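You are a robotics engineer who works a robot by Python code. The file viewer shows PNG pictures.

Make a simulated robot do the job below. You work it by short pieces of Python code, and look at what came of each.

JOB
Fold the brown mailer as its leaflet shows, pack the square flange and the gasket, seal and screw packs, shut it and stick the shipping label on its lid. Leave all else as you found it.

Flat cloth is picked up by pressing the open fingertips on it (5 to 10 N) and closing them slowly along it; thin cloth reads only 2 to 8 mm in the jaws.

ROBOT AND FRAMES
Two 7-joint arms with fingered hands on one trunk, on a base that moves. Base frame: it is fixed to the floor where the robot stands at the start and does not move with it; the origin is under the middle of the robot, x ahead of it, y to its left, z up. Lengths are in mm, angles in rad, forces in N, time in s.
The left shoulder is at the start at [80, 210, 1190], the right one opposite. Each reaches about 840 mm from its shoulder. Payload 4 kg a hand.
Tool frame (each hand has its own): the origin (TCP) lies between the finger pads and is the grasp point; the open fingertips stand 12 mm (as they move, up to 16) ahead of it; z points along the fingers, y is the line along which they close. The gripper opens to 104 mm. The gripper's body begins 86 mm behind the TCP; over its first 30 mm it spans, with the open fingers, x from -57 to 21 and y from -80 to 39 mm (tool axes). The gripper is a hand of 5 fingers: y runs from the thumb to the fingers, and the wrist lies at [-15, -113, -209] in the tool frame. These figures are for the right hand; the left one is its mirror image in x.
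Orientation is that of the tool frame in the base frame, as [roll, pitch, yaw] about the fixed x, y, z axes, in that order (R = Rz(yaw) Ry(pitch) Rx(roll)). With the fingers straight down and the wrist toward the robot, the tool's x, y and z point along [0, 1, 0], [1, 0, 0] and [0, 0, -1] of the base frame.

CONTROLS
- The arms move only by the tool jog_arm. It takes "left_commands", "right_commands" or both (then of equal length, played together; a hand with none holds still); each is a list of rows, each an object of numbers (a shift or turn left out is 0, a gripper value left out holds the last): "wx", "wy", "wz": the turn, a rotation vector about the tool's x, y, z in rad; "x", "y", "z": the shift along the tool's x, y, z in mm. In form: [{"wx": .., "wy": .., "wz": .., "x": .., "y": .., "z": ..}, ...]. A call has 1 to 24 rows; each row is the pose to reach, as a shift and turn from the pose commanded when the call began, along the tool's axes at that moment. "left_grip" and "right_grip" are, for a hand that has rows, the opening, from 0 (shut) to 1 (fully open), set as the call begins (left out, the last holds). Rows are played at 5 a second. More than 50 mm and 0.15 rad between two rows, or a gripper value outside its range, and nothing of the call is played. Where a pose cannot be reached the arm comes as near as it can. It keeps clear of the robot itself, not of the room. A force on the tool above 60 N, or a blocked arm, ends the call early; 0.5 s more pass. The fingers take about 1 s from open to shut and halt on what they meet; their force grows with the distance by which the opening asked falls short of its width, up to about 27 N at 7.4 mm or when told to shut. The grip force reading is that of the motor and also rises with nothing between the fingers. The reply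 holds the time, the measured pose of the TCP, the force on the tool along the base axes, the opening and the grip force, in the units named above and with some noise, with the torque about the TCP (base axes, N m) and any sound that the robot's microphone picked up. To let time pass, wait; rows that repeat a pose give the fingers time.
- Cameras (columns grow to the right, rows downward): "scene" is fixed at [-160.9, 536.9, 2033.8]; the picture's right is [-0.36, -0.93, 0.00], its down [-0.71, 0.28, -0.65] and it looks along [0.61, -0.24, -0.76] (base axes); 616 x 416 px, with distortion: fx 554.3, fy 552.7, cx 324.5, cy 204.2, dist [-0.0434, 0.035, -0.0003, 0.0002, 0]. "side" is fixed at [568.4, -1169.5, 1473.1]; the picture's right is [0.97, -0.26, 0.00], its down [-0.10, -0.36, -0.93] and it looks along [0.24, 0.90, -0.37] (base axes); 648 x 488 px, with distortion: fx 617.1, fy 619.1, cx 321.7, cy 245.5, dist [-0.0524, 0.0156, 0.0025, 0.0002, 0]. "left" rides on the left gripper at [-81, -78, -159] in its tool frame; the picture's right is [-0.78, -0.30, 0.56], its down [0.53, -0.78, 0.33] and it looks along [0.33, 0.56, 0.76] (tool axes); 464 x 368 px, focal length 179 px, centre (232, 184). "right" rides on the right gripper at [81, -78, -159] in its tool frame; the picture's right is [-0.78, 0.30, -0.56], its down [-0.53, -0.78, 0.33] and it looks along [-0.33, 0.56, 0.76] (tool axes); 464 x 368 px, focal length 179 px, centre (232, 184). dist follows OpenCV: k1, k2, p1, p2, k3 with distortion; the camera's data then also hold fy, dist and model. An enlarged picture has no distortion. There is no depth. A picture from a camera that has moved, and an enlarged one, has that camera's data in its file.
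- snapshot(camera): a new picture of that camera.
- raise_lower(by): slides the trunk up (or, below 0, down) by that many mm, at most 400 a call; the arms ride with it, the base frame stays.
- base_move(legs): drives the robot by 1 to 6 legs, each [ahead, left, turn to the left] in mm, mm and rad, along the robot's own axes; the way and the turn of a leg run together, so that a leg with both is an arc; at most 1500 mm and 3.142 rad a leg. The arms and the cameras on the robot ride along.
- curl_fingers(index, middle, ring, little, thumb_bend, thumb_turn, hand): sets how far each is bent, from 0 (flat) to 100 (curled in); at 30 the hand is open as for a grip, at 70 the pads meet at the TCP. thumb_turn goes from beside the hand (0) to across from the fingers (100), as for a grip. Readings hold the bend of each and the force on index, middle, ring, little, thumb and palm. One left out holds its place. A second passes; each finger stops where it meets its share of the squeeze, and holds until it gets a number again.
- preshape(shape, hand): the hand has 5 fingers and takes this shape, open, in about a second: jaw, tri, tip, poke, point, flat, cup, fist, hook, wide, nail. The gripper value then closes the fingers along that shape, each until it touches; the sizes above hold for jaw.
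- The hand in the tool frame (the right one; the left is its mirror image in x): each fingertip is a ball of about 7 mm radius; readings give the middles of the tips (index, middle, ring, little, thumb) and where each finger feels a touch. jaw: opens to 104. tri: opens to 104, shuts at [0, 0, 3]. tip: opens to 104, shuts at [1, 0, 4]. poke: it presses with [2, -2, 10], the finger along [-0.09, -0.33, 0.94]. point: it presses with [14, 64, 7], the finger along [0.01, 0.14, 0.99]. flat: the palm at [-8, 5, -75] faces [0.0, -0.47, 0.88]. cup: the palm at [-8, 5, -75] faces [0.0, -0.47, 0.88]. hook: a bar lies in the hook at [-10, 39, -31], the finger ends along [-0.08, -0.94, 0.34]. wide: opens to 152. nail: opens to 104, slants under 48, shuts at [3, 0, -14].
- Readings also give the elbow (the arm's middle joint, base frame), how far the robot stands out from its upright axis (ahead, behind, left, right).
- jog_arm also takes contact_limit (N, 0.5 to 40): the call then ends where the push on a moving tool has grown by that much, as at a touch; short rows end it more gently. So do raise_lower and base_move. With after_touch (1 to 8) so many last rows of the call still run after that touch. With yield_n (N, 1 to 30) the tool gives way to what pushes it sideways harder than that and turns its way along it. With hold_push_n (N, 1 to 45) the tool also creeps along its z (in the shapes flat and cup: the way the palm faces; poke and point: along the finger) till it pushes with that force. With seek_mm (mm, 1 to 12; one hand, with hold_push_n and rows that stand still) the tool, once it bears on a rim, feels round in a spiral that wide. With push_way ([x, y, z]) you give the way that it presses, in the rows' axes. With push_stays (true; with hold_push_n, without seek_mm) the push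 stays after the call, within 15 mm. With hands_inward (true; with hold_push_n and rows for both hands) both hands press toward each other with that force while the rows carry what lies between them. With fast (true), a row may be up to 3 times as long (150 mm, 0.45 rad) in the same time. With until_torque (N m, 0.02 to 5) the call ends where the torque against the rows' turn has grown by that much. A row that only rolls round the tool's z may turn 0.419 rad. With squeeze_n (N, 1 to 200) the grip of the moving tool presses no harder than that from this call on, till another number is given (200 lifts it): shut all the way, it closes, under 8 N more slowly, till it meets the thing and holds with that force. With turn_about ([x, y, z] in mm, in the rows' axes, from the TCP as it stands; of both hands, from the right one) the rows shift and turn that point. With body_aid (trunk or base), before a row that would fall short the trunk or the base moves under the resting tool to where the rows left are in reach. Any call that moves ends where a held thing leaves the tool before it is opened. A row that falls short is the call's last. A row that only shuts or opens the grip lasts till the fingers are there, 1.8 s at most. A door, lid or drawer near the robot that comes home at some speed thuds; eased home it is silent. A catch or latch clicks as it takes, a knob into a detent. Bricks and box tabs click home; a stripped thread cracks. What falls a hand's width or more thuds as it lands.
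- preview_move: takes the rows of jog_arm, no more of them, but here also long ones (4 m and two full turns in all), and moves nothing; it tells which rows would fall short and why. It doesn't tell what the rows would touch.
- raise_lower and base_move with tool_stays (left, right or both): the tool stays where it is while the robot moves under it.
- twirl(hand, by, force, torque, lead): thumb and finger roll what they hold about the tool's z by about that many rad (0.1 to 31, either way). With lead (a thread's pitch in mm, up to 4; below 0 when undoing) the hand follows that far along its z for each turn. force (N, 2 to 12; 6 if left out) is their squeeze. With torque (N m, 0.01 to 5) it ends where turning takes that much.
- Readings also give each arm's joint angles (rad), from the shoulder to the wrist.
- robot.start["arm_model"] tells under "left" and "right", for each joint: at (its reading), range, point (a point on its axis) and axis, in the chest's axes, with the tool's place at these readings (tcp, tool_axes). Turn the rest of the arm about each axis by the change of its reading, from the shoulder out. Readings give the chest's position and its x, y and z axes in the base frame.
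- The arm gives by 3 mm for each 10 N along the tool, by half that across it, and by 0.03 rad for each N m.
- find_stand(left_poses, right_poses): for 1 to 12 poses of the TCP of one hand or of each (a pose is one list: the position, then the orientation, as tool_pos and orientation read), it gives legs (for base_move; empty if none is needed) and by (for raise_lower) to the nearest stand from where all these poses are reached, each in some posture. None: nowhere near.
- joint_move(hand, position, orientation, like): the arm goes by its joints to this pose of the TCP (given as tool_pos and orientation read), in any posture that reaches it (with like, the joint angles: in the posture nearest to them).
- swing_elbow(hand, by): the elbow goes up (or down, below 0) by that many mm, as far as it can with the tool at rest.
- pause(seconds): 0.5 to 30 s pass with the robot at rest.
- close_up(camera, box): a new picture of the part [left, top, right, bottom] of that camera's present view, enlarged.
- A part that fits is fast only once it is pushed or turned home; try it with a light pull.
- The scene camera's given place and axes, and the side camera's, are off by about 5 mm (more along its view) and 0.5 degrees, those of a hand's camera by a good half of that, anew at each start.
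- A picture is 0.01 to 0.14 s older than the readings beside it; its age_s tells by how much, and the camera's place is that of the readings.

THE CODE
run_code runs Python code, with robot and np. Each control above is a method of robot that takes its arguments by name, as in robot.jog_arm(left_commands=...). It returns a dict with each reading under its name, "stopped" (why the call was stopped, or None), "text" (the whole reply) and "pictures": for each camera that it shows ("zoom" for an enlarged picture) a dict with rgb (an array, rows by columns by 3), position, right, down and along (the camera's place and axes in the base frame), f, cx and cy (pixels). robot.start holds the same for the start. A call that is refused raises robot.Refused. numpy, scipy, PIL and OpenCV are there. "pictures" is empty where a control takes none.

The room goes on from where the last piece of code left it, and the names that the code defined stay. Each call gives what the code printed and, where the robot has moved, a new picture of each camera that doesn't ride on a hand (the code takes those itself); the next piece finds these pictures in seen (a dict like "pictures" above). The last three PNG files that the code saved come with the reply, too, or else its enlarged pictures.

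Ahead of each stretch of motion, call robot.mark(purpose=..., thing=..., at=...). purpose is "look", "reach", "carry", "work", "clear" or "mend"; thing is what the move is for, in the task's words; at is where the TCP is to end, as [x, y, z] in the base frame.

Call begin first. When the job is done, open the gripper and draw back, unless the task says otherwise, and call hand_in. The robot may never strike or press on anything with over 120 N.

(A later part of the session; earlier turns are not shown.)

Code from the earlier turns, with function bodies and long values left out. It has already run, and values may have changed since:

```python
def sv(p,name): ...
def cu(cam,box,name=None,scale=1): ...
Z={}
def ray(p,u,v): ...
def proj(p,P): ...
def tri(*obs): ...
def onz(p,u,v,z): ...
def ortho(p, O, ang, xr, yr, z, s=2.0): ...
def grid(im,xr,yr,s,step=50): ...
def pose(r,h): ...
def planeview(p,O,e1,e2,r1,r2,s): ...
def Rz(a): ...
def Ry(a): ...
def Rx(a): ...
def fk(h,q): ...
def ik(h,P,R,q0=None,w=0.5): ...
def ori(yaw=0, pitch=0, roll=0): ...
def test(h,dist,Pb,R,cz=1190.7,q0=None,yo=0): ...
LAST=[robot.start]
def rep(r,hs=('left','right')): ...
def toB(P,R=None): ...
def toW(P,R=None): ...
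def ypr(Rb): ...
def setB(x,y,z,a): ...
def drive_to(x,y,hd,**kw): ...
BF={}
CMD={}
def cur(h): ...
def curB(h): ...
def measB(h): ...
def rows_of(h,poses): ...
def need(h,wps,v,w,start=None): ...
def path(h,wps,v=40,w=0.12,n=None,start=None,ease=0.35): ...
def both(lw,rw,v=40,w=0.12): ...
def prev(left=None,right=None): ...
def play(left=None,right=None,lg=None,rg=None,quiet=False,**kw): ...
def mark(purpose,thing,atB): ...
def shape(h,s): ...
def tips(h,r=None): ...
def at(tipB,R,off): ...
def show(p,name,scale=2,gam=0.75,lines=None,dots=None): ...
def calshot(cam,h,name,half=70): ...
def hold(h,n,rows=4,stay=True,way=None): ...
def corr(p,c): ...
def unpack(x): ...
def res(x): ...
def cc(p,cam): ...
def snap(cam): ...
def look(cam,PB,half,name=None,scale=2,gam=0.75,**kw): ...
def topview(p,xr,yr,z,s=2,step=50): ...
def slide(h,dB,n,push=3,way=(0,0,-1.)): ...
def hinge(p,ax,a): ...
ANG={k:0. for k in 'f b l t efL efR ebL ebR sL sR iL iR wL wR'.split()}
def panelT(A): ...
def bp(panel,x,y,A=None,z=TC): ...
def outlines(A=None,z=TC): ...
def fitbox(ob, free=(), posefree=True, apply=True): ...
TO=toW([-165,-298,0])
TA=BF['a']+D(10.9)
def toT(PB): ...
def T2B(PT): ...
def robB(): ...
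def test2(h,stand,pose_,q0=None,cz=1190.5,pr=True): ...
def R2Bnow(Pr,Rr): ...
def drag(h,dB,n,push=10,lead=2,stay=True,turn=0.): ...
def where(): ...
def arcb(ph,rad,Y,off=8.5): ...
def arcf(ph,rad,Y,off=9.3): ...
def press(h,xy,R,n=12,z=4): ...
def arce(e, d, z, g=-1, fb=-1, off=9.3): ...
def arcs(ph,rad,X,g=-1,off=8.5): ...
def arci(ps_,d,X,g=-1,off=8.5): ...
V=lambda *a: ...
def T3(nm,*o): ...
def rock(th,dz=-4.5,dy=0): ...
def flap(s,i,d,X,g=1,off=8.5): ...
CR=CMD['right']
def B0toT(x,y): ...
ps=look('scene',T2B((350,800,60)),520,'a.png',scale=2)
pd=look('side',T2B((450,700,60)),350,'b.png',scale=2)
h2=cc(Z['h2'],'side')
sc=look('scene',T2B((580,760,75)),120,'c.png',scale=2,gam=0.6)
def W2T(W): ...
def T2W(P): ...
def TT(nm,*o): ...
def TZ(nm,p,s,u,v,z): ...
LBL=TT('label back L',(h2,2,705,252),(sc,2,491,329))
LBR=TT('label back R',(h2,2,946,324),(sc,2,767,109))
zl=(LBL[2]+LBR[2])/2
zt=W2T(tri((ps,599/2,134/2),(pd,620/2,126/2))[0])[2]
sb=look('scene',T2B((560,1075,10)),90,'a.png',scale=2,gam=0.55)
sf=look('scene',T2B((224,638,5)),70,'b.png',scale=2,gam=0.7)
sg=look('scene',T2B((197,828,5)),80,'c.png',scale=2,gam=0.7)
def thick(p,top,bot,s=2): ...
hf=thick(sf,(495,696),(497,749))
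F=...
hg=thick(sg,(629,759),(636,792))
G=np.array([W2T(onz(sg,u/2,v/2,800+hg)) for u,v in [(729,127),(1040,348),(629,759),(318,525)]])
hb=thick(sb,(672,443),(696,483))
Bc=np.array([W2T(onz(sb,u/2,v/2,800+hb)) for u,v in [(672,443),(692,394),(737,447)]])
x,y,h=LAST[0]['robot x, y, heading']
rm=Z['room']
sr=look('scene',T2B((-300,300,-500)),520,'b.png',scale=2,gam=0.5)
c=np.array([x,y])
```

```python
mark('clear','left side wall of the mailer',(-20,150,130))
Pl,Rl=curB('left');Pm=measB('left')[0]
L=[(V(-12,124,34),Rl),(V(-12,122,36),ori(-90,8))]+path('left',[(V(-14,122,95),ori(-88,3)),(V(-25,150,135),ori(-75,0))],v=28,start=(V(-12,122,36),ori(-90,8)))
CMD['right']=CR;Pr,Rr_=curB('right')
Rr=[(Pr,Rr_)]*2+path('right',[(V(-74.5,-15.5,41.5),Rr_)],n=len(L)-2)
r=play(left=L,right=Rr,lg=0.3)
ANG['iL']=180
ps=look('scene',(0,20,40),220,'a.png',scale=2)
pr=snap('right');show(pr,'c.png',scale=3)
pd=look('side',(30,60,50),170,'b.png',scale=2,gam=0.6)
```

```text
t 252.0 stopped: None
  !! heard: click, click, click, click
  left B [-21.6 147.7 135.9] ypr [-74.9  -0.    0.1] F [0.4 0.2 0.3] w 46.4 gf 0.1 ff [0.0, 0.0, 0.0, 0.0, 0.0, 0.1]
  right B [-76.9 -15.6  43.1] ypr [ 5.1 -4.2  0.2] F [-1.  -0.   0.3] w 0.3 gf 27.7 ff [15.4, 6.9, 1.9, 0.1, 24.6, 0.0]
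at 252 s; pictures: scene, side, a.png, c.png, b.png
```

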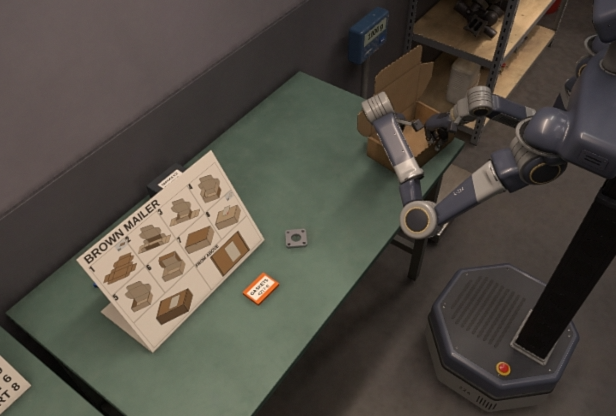

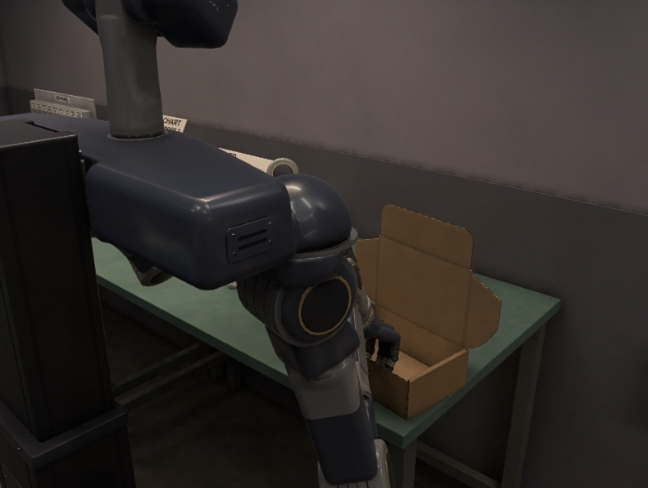

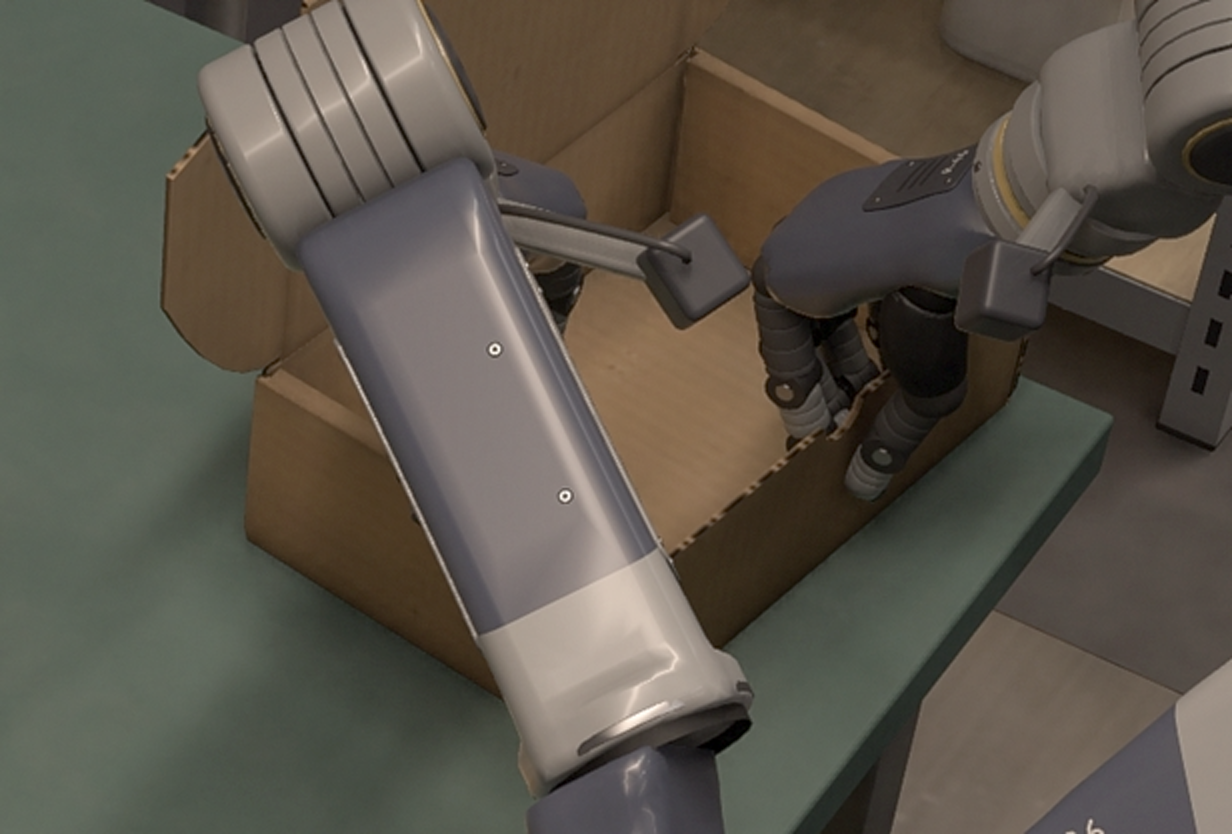

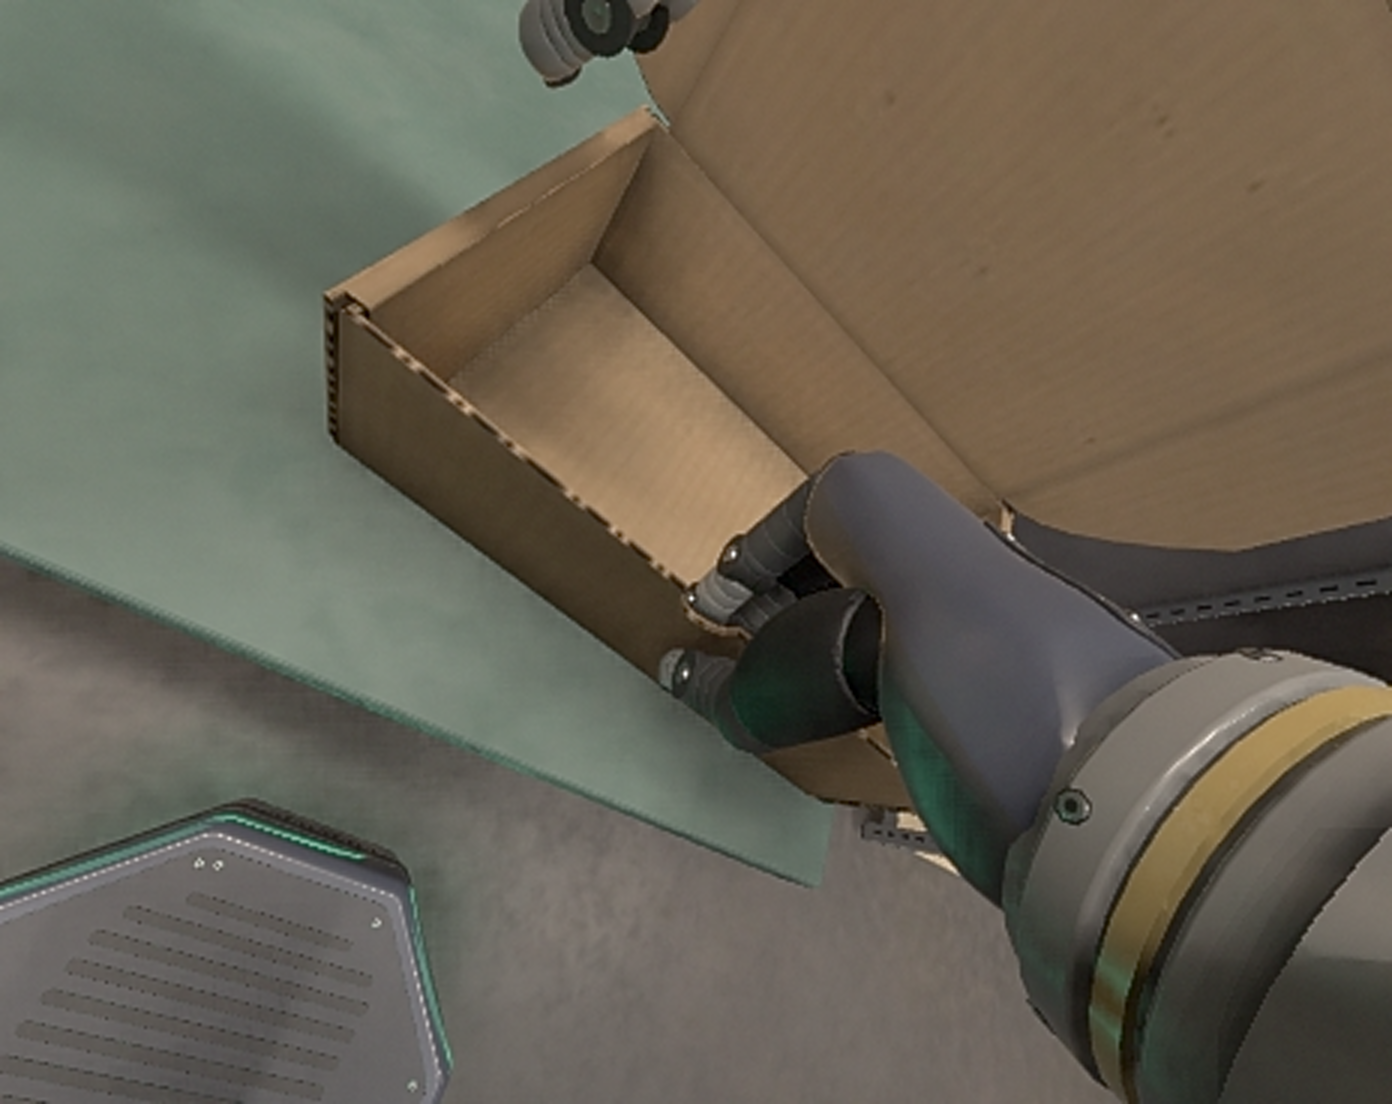

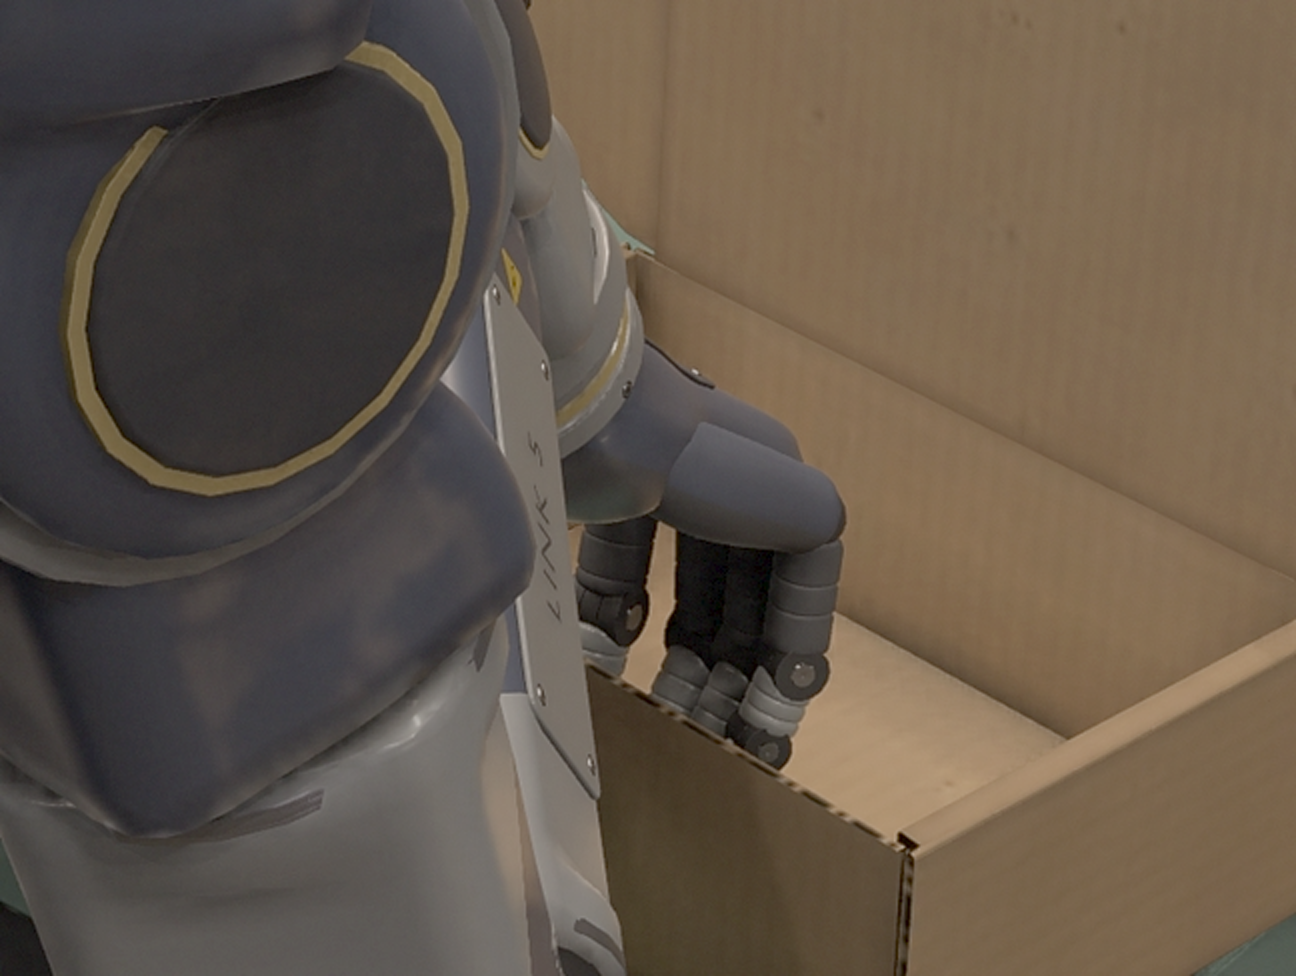

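```python
mark('carry','mailer',T2B((153,367,43)))
shape('left','tri')
W=T2W((-268,380,0));x0,y0,h0=LAST[0]['robot x, y, heading']
r=drive_to(W[0],W[1],TA+np.radians(2.2));CMD.clear()
x,y,h=LAST[0]['robot x, y, heading'];print('robot T',W2T([x,y,800]).round(1),np.degrees(h-TA))
# carry the box frame along
O=Rz(h-h0)@(BF['O']-[x0,y0,0])+[x,y,0];setB(O[0],O[1],800.,BF['a']+h-h0);where()
rep(LAST[0])
ANG['f']=88
ps=look('scene',(0,20,60),260,'a.png',scale=2,lines=outlines(ANG))
pr=snap('right');show(pr,'c.png',scale=3,lines=outlines(ANG))
pd=look('side',(30,0,100),220,'b.png',scale=2,gam=0.6,lines=outlines(ANG))
```

```text
left tri [[-7.9, 56.6, 2.6], [8.9, 57.6, 4.2], [25.3, -6.9, -51.8], [36.9, -8.4, -57.7], [0.9, -59.3, 2.8]] [31.0, 31.0, 93.0, 93.0, 34.0, 98.0] 96.8
robot T [-265.9  380.8    0. ] 2.2711562851166476
box in table frame [232.9 381.3   0. ] yaw vs table -2.0 corner in B [-219. -389.    0.] robot (array([-498.48,  -18.14]), np.float64(4.290355695544917))
t 255.3 stopped: None
  left B [-24.8 147.3 135.6] ypr [-75.2  -0.   -0.1] F [ 0.1  0.5 -0.7] w 98.2 gf 0.1 ff [0.0, 0.0, 0.0, 0.1, 0.0, 0.0]
  right B [-78.4 -18.4  43.1] ypr [ 4.9 -4.1  0.1] F [-0.3 -0.6 -1.1] w 0.3 gf 26.9 ff [17.2, 5.5, 1.0, 0.0, 23.8, 0.0]
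at 255 s; pictures: scene, side, a.png, c.png, b.png
```

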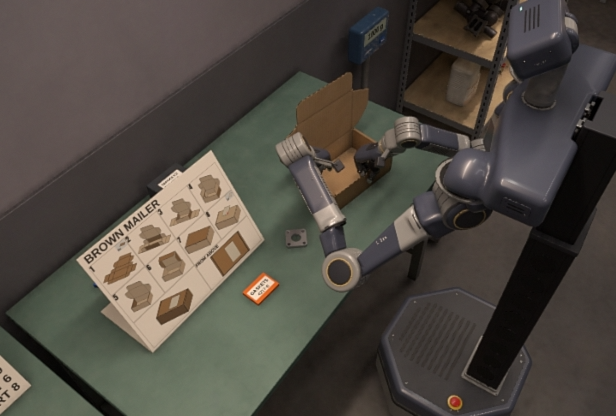

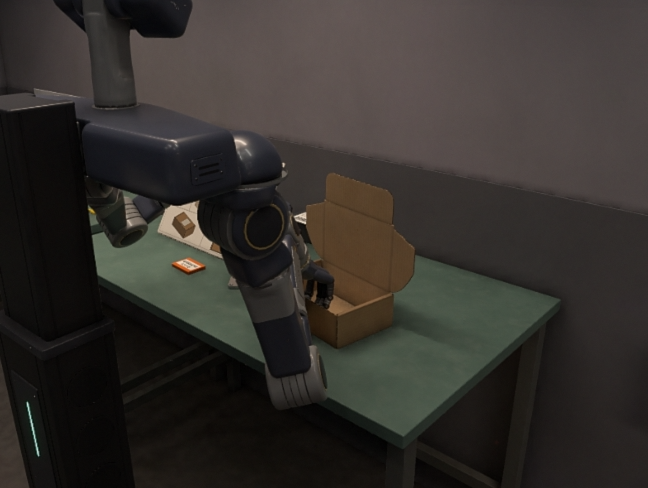

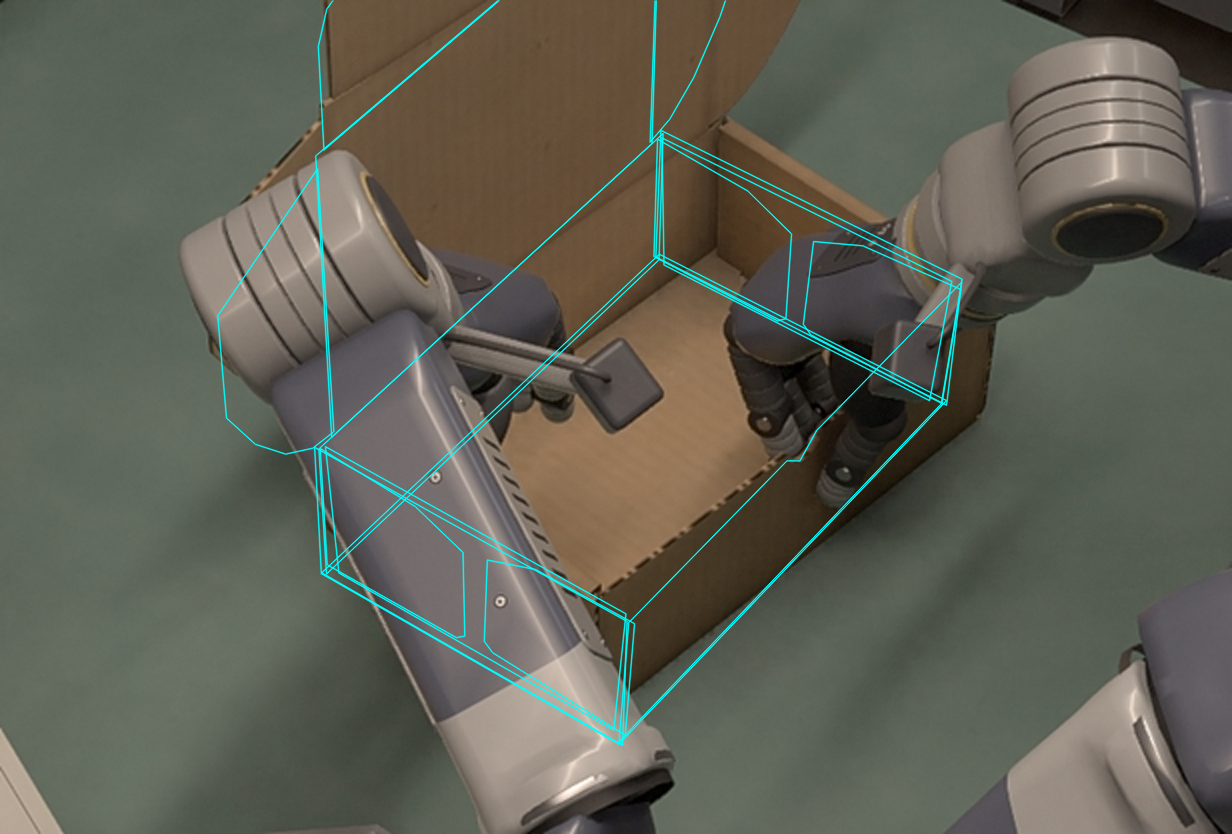

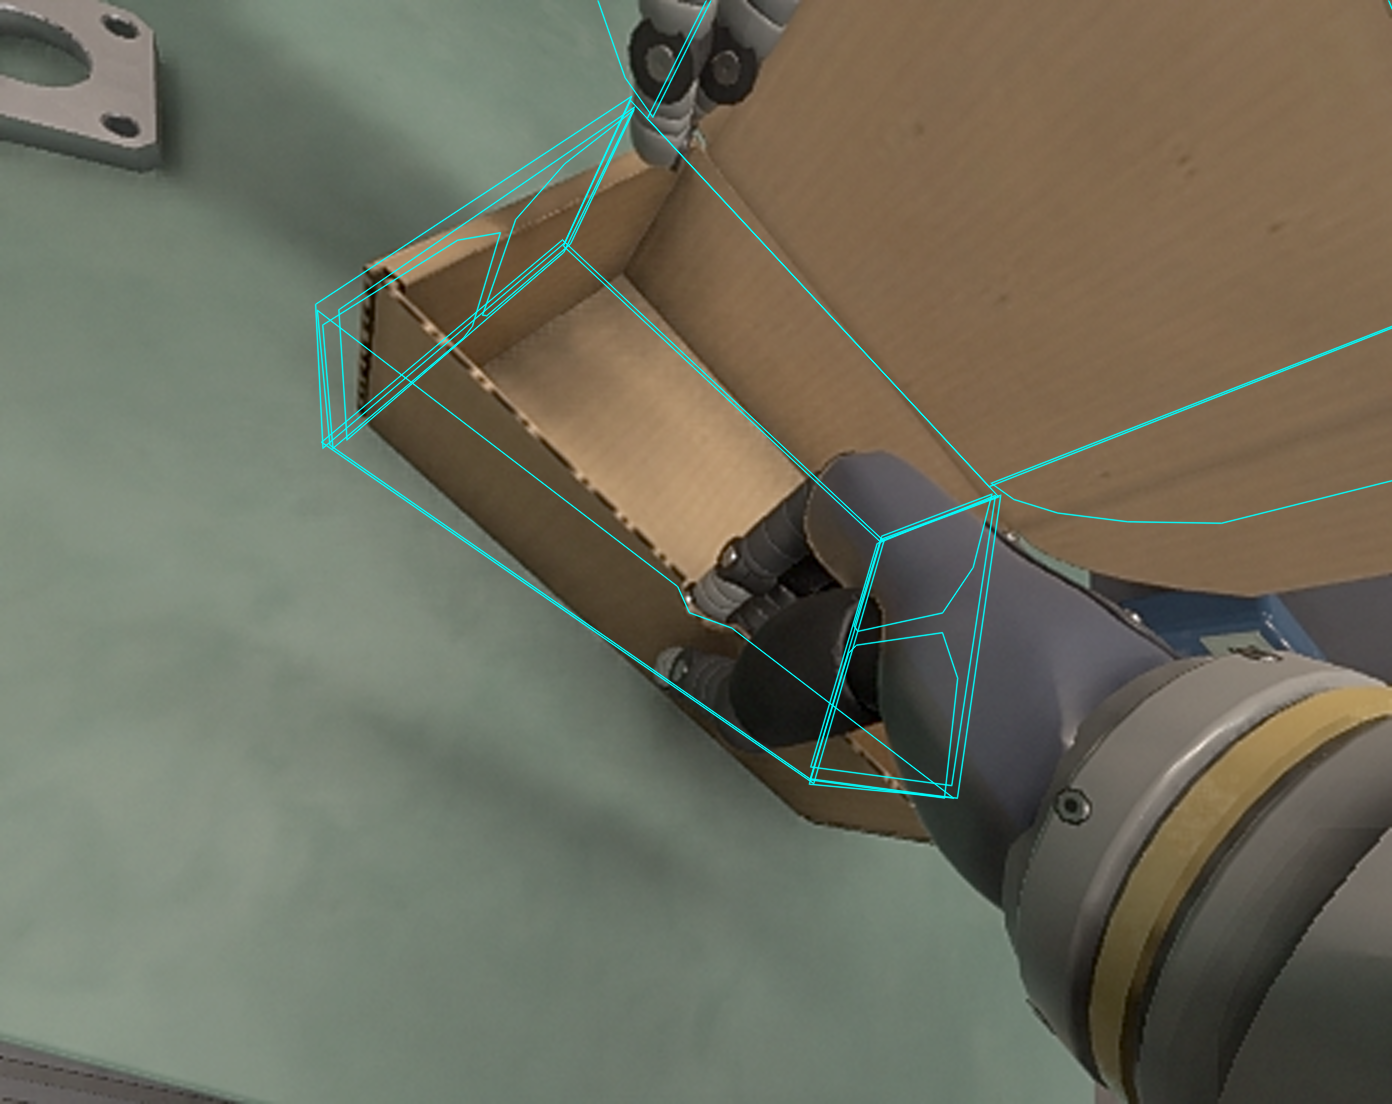

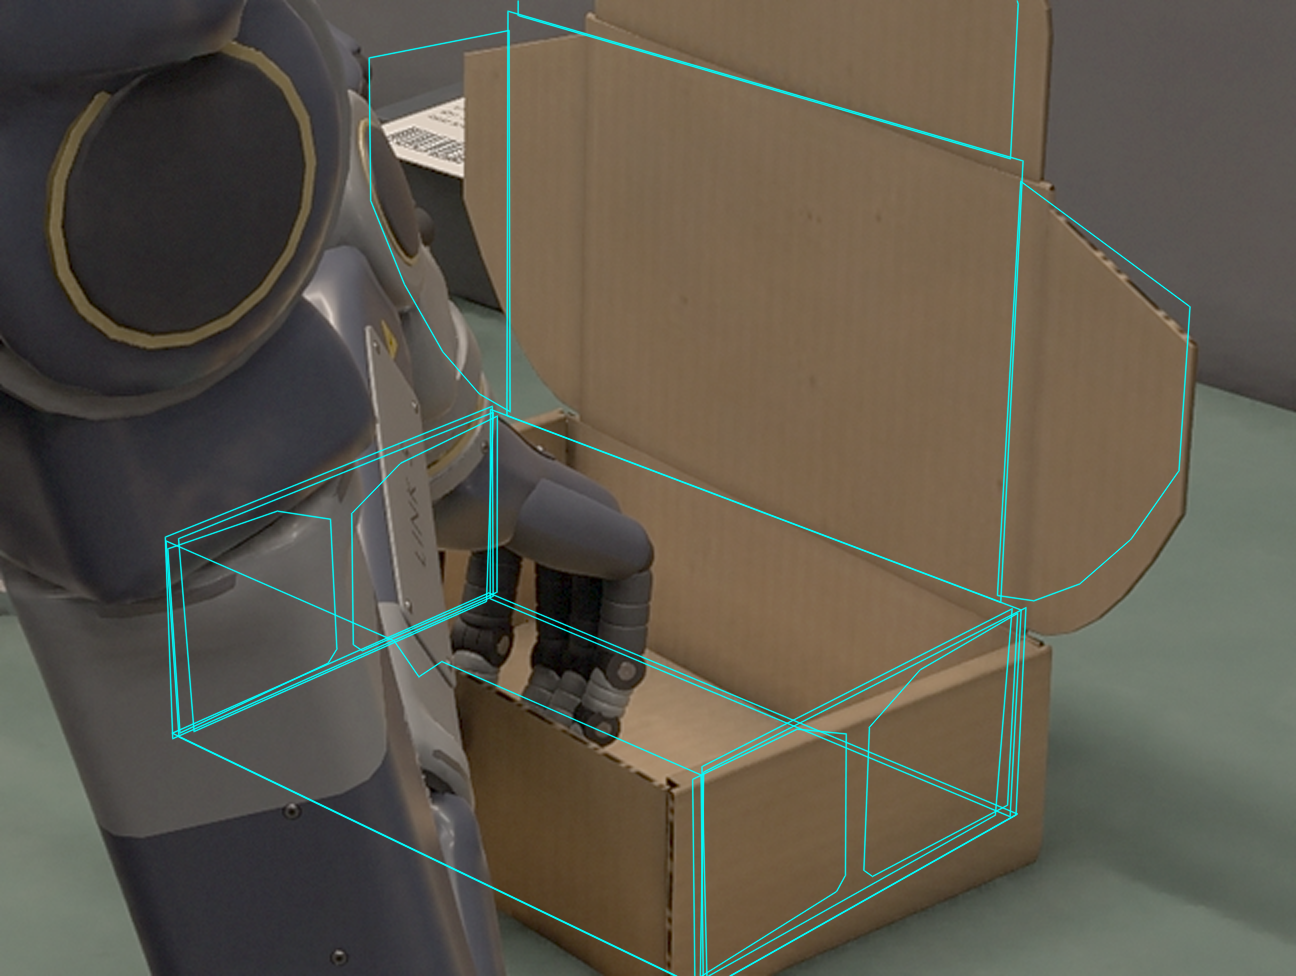

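```python
import inspect
import dis
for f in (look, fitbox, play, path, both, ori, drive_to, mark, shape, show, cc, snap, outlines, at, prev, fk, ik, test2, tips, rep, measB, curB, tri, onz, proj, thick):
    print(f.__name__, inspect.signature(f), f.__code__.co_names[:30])
ps=look('scene',[20,0,60],260,'a.png',scale=2,lines=outlines(ANG))
pd=look('side',[20,0,100],260,'b.png',scale=2,lines=outlines(ANG))
pr=snap('right');show(pr,'c.png',scale=3,lines=outlines(ANG))
print(LAST[0].keys())
```

```text
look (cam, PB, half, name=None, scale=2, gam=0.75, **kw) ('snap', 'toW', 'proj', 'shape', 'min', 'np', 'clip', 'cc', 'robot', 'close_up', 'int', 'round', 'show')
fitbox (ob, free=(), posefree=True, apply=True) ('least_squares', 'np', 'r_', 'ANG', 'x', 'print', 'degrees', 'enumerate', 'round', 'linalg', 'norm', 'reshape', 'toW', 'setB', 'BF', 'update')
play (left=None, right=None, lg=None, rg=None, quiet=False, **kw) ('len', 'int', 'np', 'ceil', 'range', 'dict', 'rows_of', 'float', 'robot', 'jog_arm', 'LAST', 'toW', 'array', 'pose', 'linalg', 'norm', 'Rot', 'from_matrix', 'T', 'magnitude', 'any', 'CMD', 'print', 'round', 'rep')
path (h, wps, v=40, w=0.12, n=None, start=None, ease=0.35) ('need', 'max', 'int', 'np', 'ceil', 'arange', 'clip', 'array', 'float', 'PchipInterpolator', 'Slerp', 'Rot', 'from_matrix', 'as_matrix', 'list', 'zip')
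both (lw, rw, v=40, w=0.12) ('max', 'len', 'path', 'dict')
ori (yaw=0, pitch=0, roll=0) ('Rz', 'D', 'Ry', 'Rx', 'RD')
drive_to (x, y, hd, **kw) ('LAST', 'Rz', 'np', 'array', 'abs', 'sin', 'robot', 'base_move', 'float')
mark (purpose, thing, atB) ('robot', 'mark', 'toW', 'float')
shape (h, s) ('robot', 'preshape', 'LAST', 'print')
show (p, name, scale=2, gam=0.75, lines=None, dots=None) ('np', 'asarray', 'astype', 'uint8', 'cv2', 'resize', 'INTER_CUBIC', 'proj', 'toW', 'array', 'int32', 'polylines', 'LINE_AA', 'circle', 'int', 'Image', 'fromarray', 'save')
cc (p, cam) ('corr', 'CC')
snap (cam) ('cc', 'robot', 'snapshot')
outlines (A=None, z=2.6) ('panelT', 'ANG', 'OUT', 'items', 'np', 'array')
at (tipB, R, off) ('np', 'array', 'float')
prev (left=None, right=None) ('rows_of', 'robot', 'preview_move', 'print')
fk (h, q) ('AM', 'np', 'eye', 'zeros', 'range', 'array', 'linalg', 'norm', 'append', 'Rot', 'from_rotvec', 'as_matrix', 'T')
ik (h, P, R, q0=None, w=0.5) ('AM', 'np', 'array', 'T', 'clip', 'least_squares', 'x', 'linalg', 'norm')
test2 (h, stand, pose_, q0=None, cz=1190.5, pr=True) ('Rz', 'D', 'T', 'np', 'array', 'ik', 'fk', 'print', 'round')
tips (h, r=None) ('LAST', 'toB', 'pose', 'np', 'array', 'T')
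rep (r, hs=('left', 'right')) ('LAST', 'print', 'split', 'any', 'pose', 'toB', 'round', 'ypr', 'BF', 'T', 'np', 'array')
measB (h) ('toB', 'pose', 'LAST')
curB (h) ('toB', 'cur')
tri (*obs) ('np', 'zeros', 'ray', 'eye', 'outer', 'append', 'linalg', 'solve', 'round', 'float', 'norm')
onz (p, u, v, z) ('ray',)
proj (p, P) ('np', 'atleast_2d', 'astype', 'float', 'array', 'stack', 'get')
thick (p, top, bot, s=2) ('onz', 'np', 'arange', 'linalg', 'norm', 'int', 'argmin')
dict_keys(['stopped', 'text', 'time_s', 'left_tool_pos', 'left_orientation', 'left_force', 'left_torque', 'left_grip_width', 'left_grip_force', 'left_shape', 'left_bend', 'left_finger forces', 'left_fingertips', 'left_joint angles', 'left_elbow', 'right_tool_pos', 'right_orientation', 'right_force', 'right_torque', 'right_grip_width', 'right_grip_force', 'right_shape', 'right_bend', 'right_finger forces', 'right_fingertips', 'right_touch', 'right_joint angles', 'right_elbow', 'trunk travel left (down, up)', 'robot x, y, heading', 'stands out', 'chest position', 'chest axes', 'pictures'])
at 255 s; pictures: a.png, b.png, c.png
```

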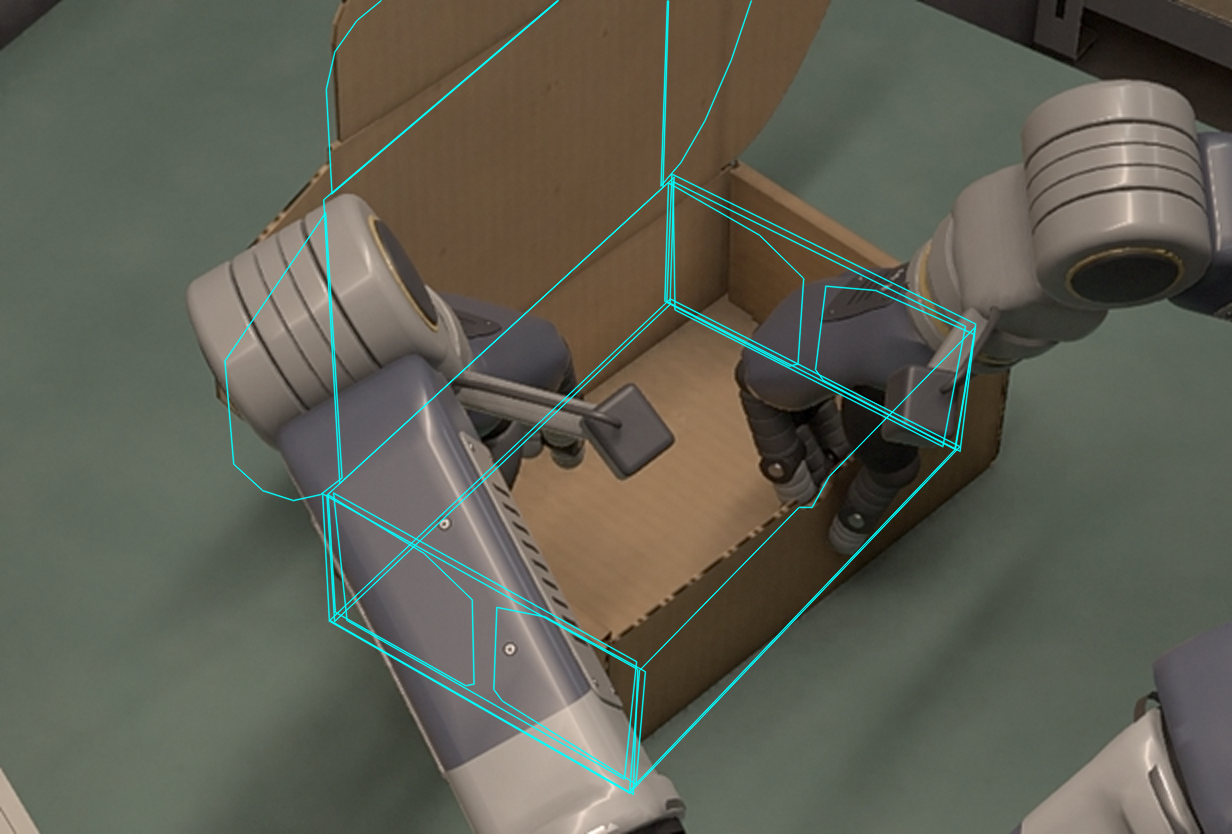

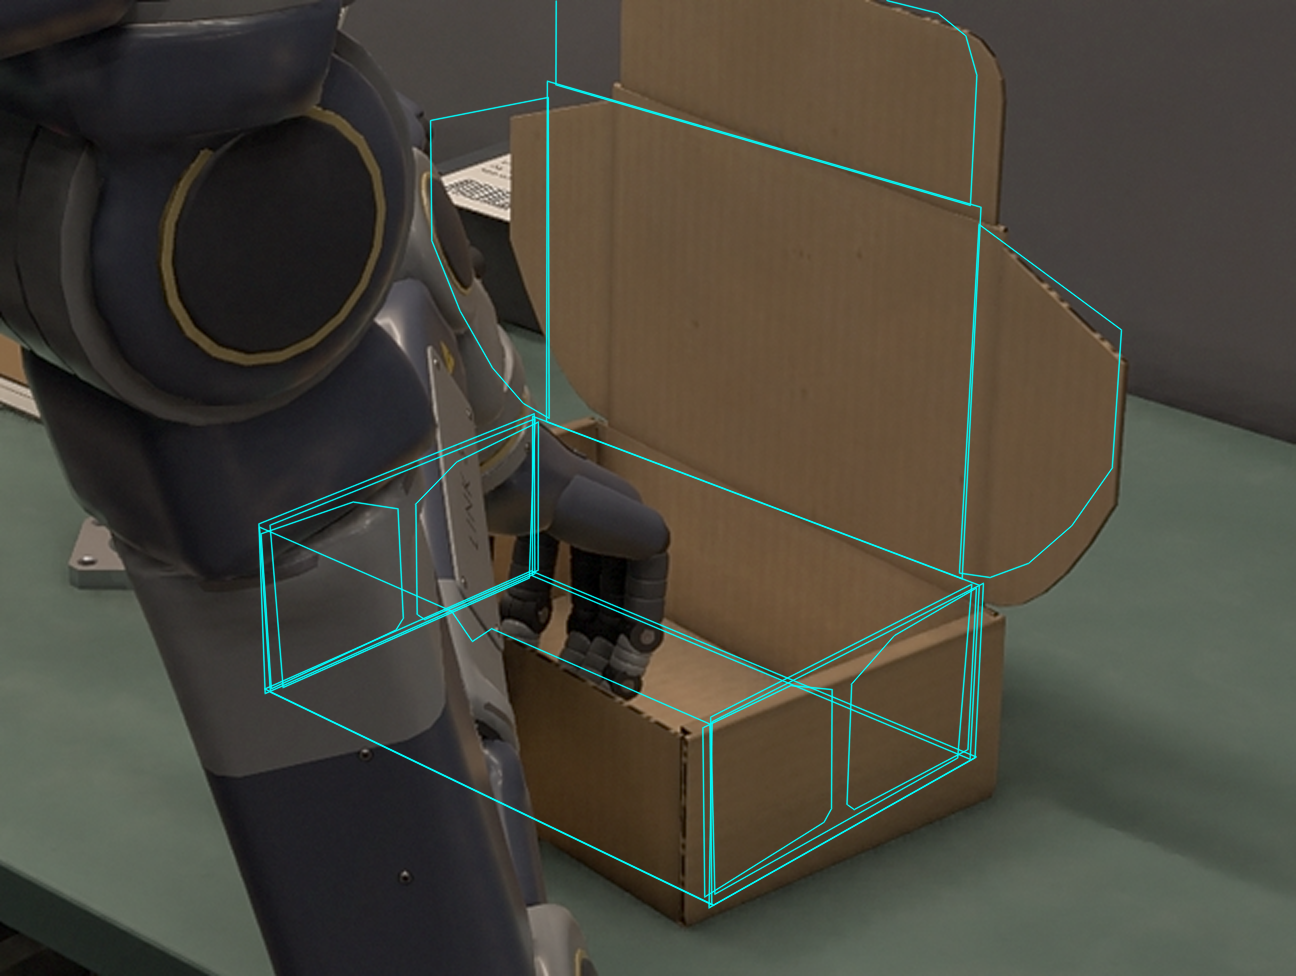

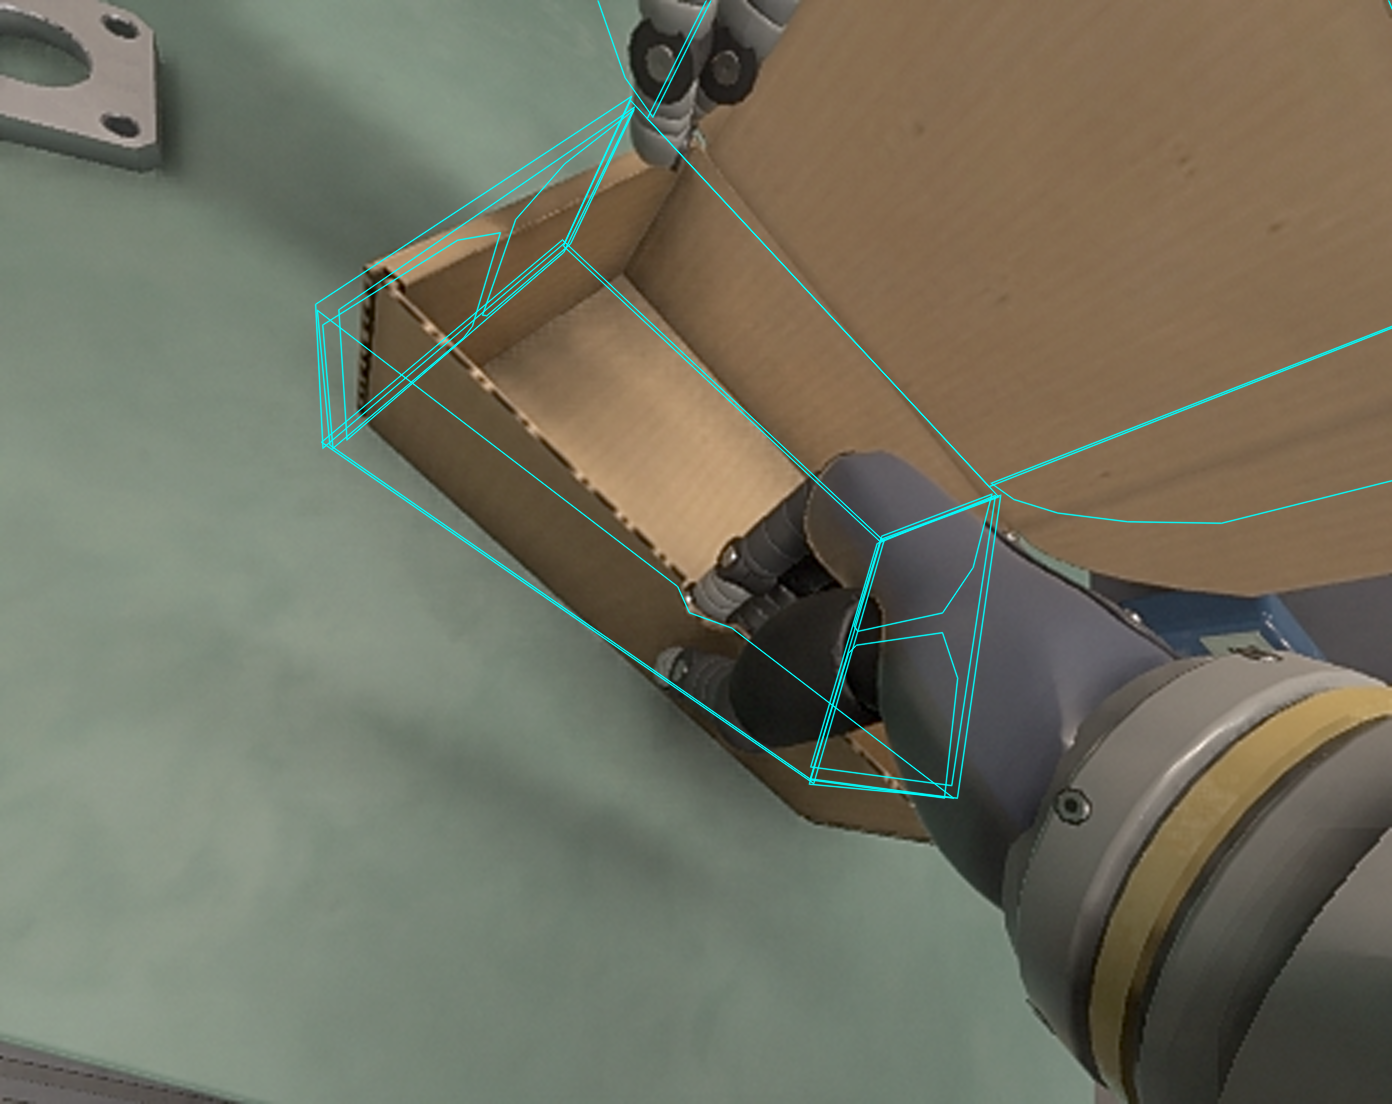

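```python
ob=[(pd,2,'sR',80,-202.5,0,1003,615),(pd,2,'sR',-80,-202.5,0,692,741),(pd,2,'base',79,-125,0,994,797),(pd,2,'base',-79,-125,0,690,925),
(pd,2,'l',311,114.5,1.3,614,85),(pd,2,'l',311,-114.5,1.3,1005,228),
(ps,2,'l',311,114.5,1.3,328,148),(ps,2,'f',-155.4,123,1.3,612,640),(ps,2,'base',-79,-125,0,997,462),
(pr,3,'f',-155.4,123,1.3,380,272),(pr,3,'base',-79,125,0,360,415),(pr,3,'base',-79,-125,0,812,822)]
fitbox(ob,free=('l',))
where()
show(ps,'a.png',lines=outlines(ANG));show(pd,'b.png',lines=outlines(ANG));show(pr,'c.png',scale=3,lines=outlines(ANG))
rep(LAST[0]);print(tips('right'))
```

```text
shift [  0.37 -12.78] turn -7.51 {'l': np.float64(-0.1)} res [1.7 0.7 0.6 1.2 0.7 0.7 0.9 3.  3.2 3.8 3.2 5.5]
box in table frame [232.8 368.6   0. ] yaw vs table -9.5 corner in B [-169. -402.    0.] robot (array([-493.86,  -70.51]), np.float64(11.800293993337961))
t 255.3 stopped: None
  left B [-45.9 155.4 135.6] ypr [-67.7  -0.   -0.1] F [ 0.   0.5 -0.7] w 98.2 gf 0.1 ff [0.0, 0.0, 0.0, 0.1, 0.0, 0.0]
  right B [-77.3 -15.9  43.1] ypr [12.4 -4.1  0.1] F [-0.2 -0.7 -1.1] w 0.3 gf 26.9 ff [17.2, 5.5, 1.0, 0.0, 23.8, 0.0]
[[-76.24  -8.14  39.  ]
 [-75.33 -26.98  41.12]
 [-73.42 -42.95  44.52]
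 [-66.08 -56.19  54.62]
 [-86.32 -16.19  41.13]]
at 255 s; pictures: a.png, b.png, c.png
```

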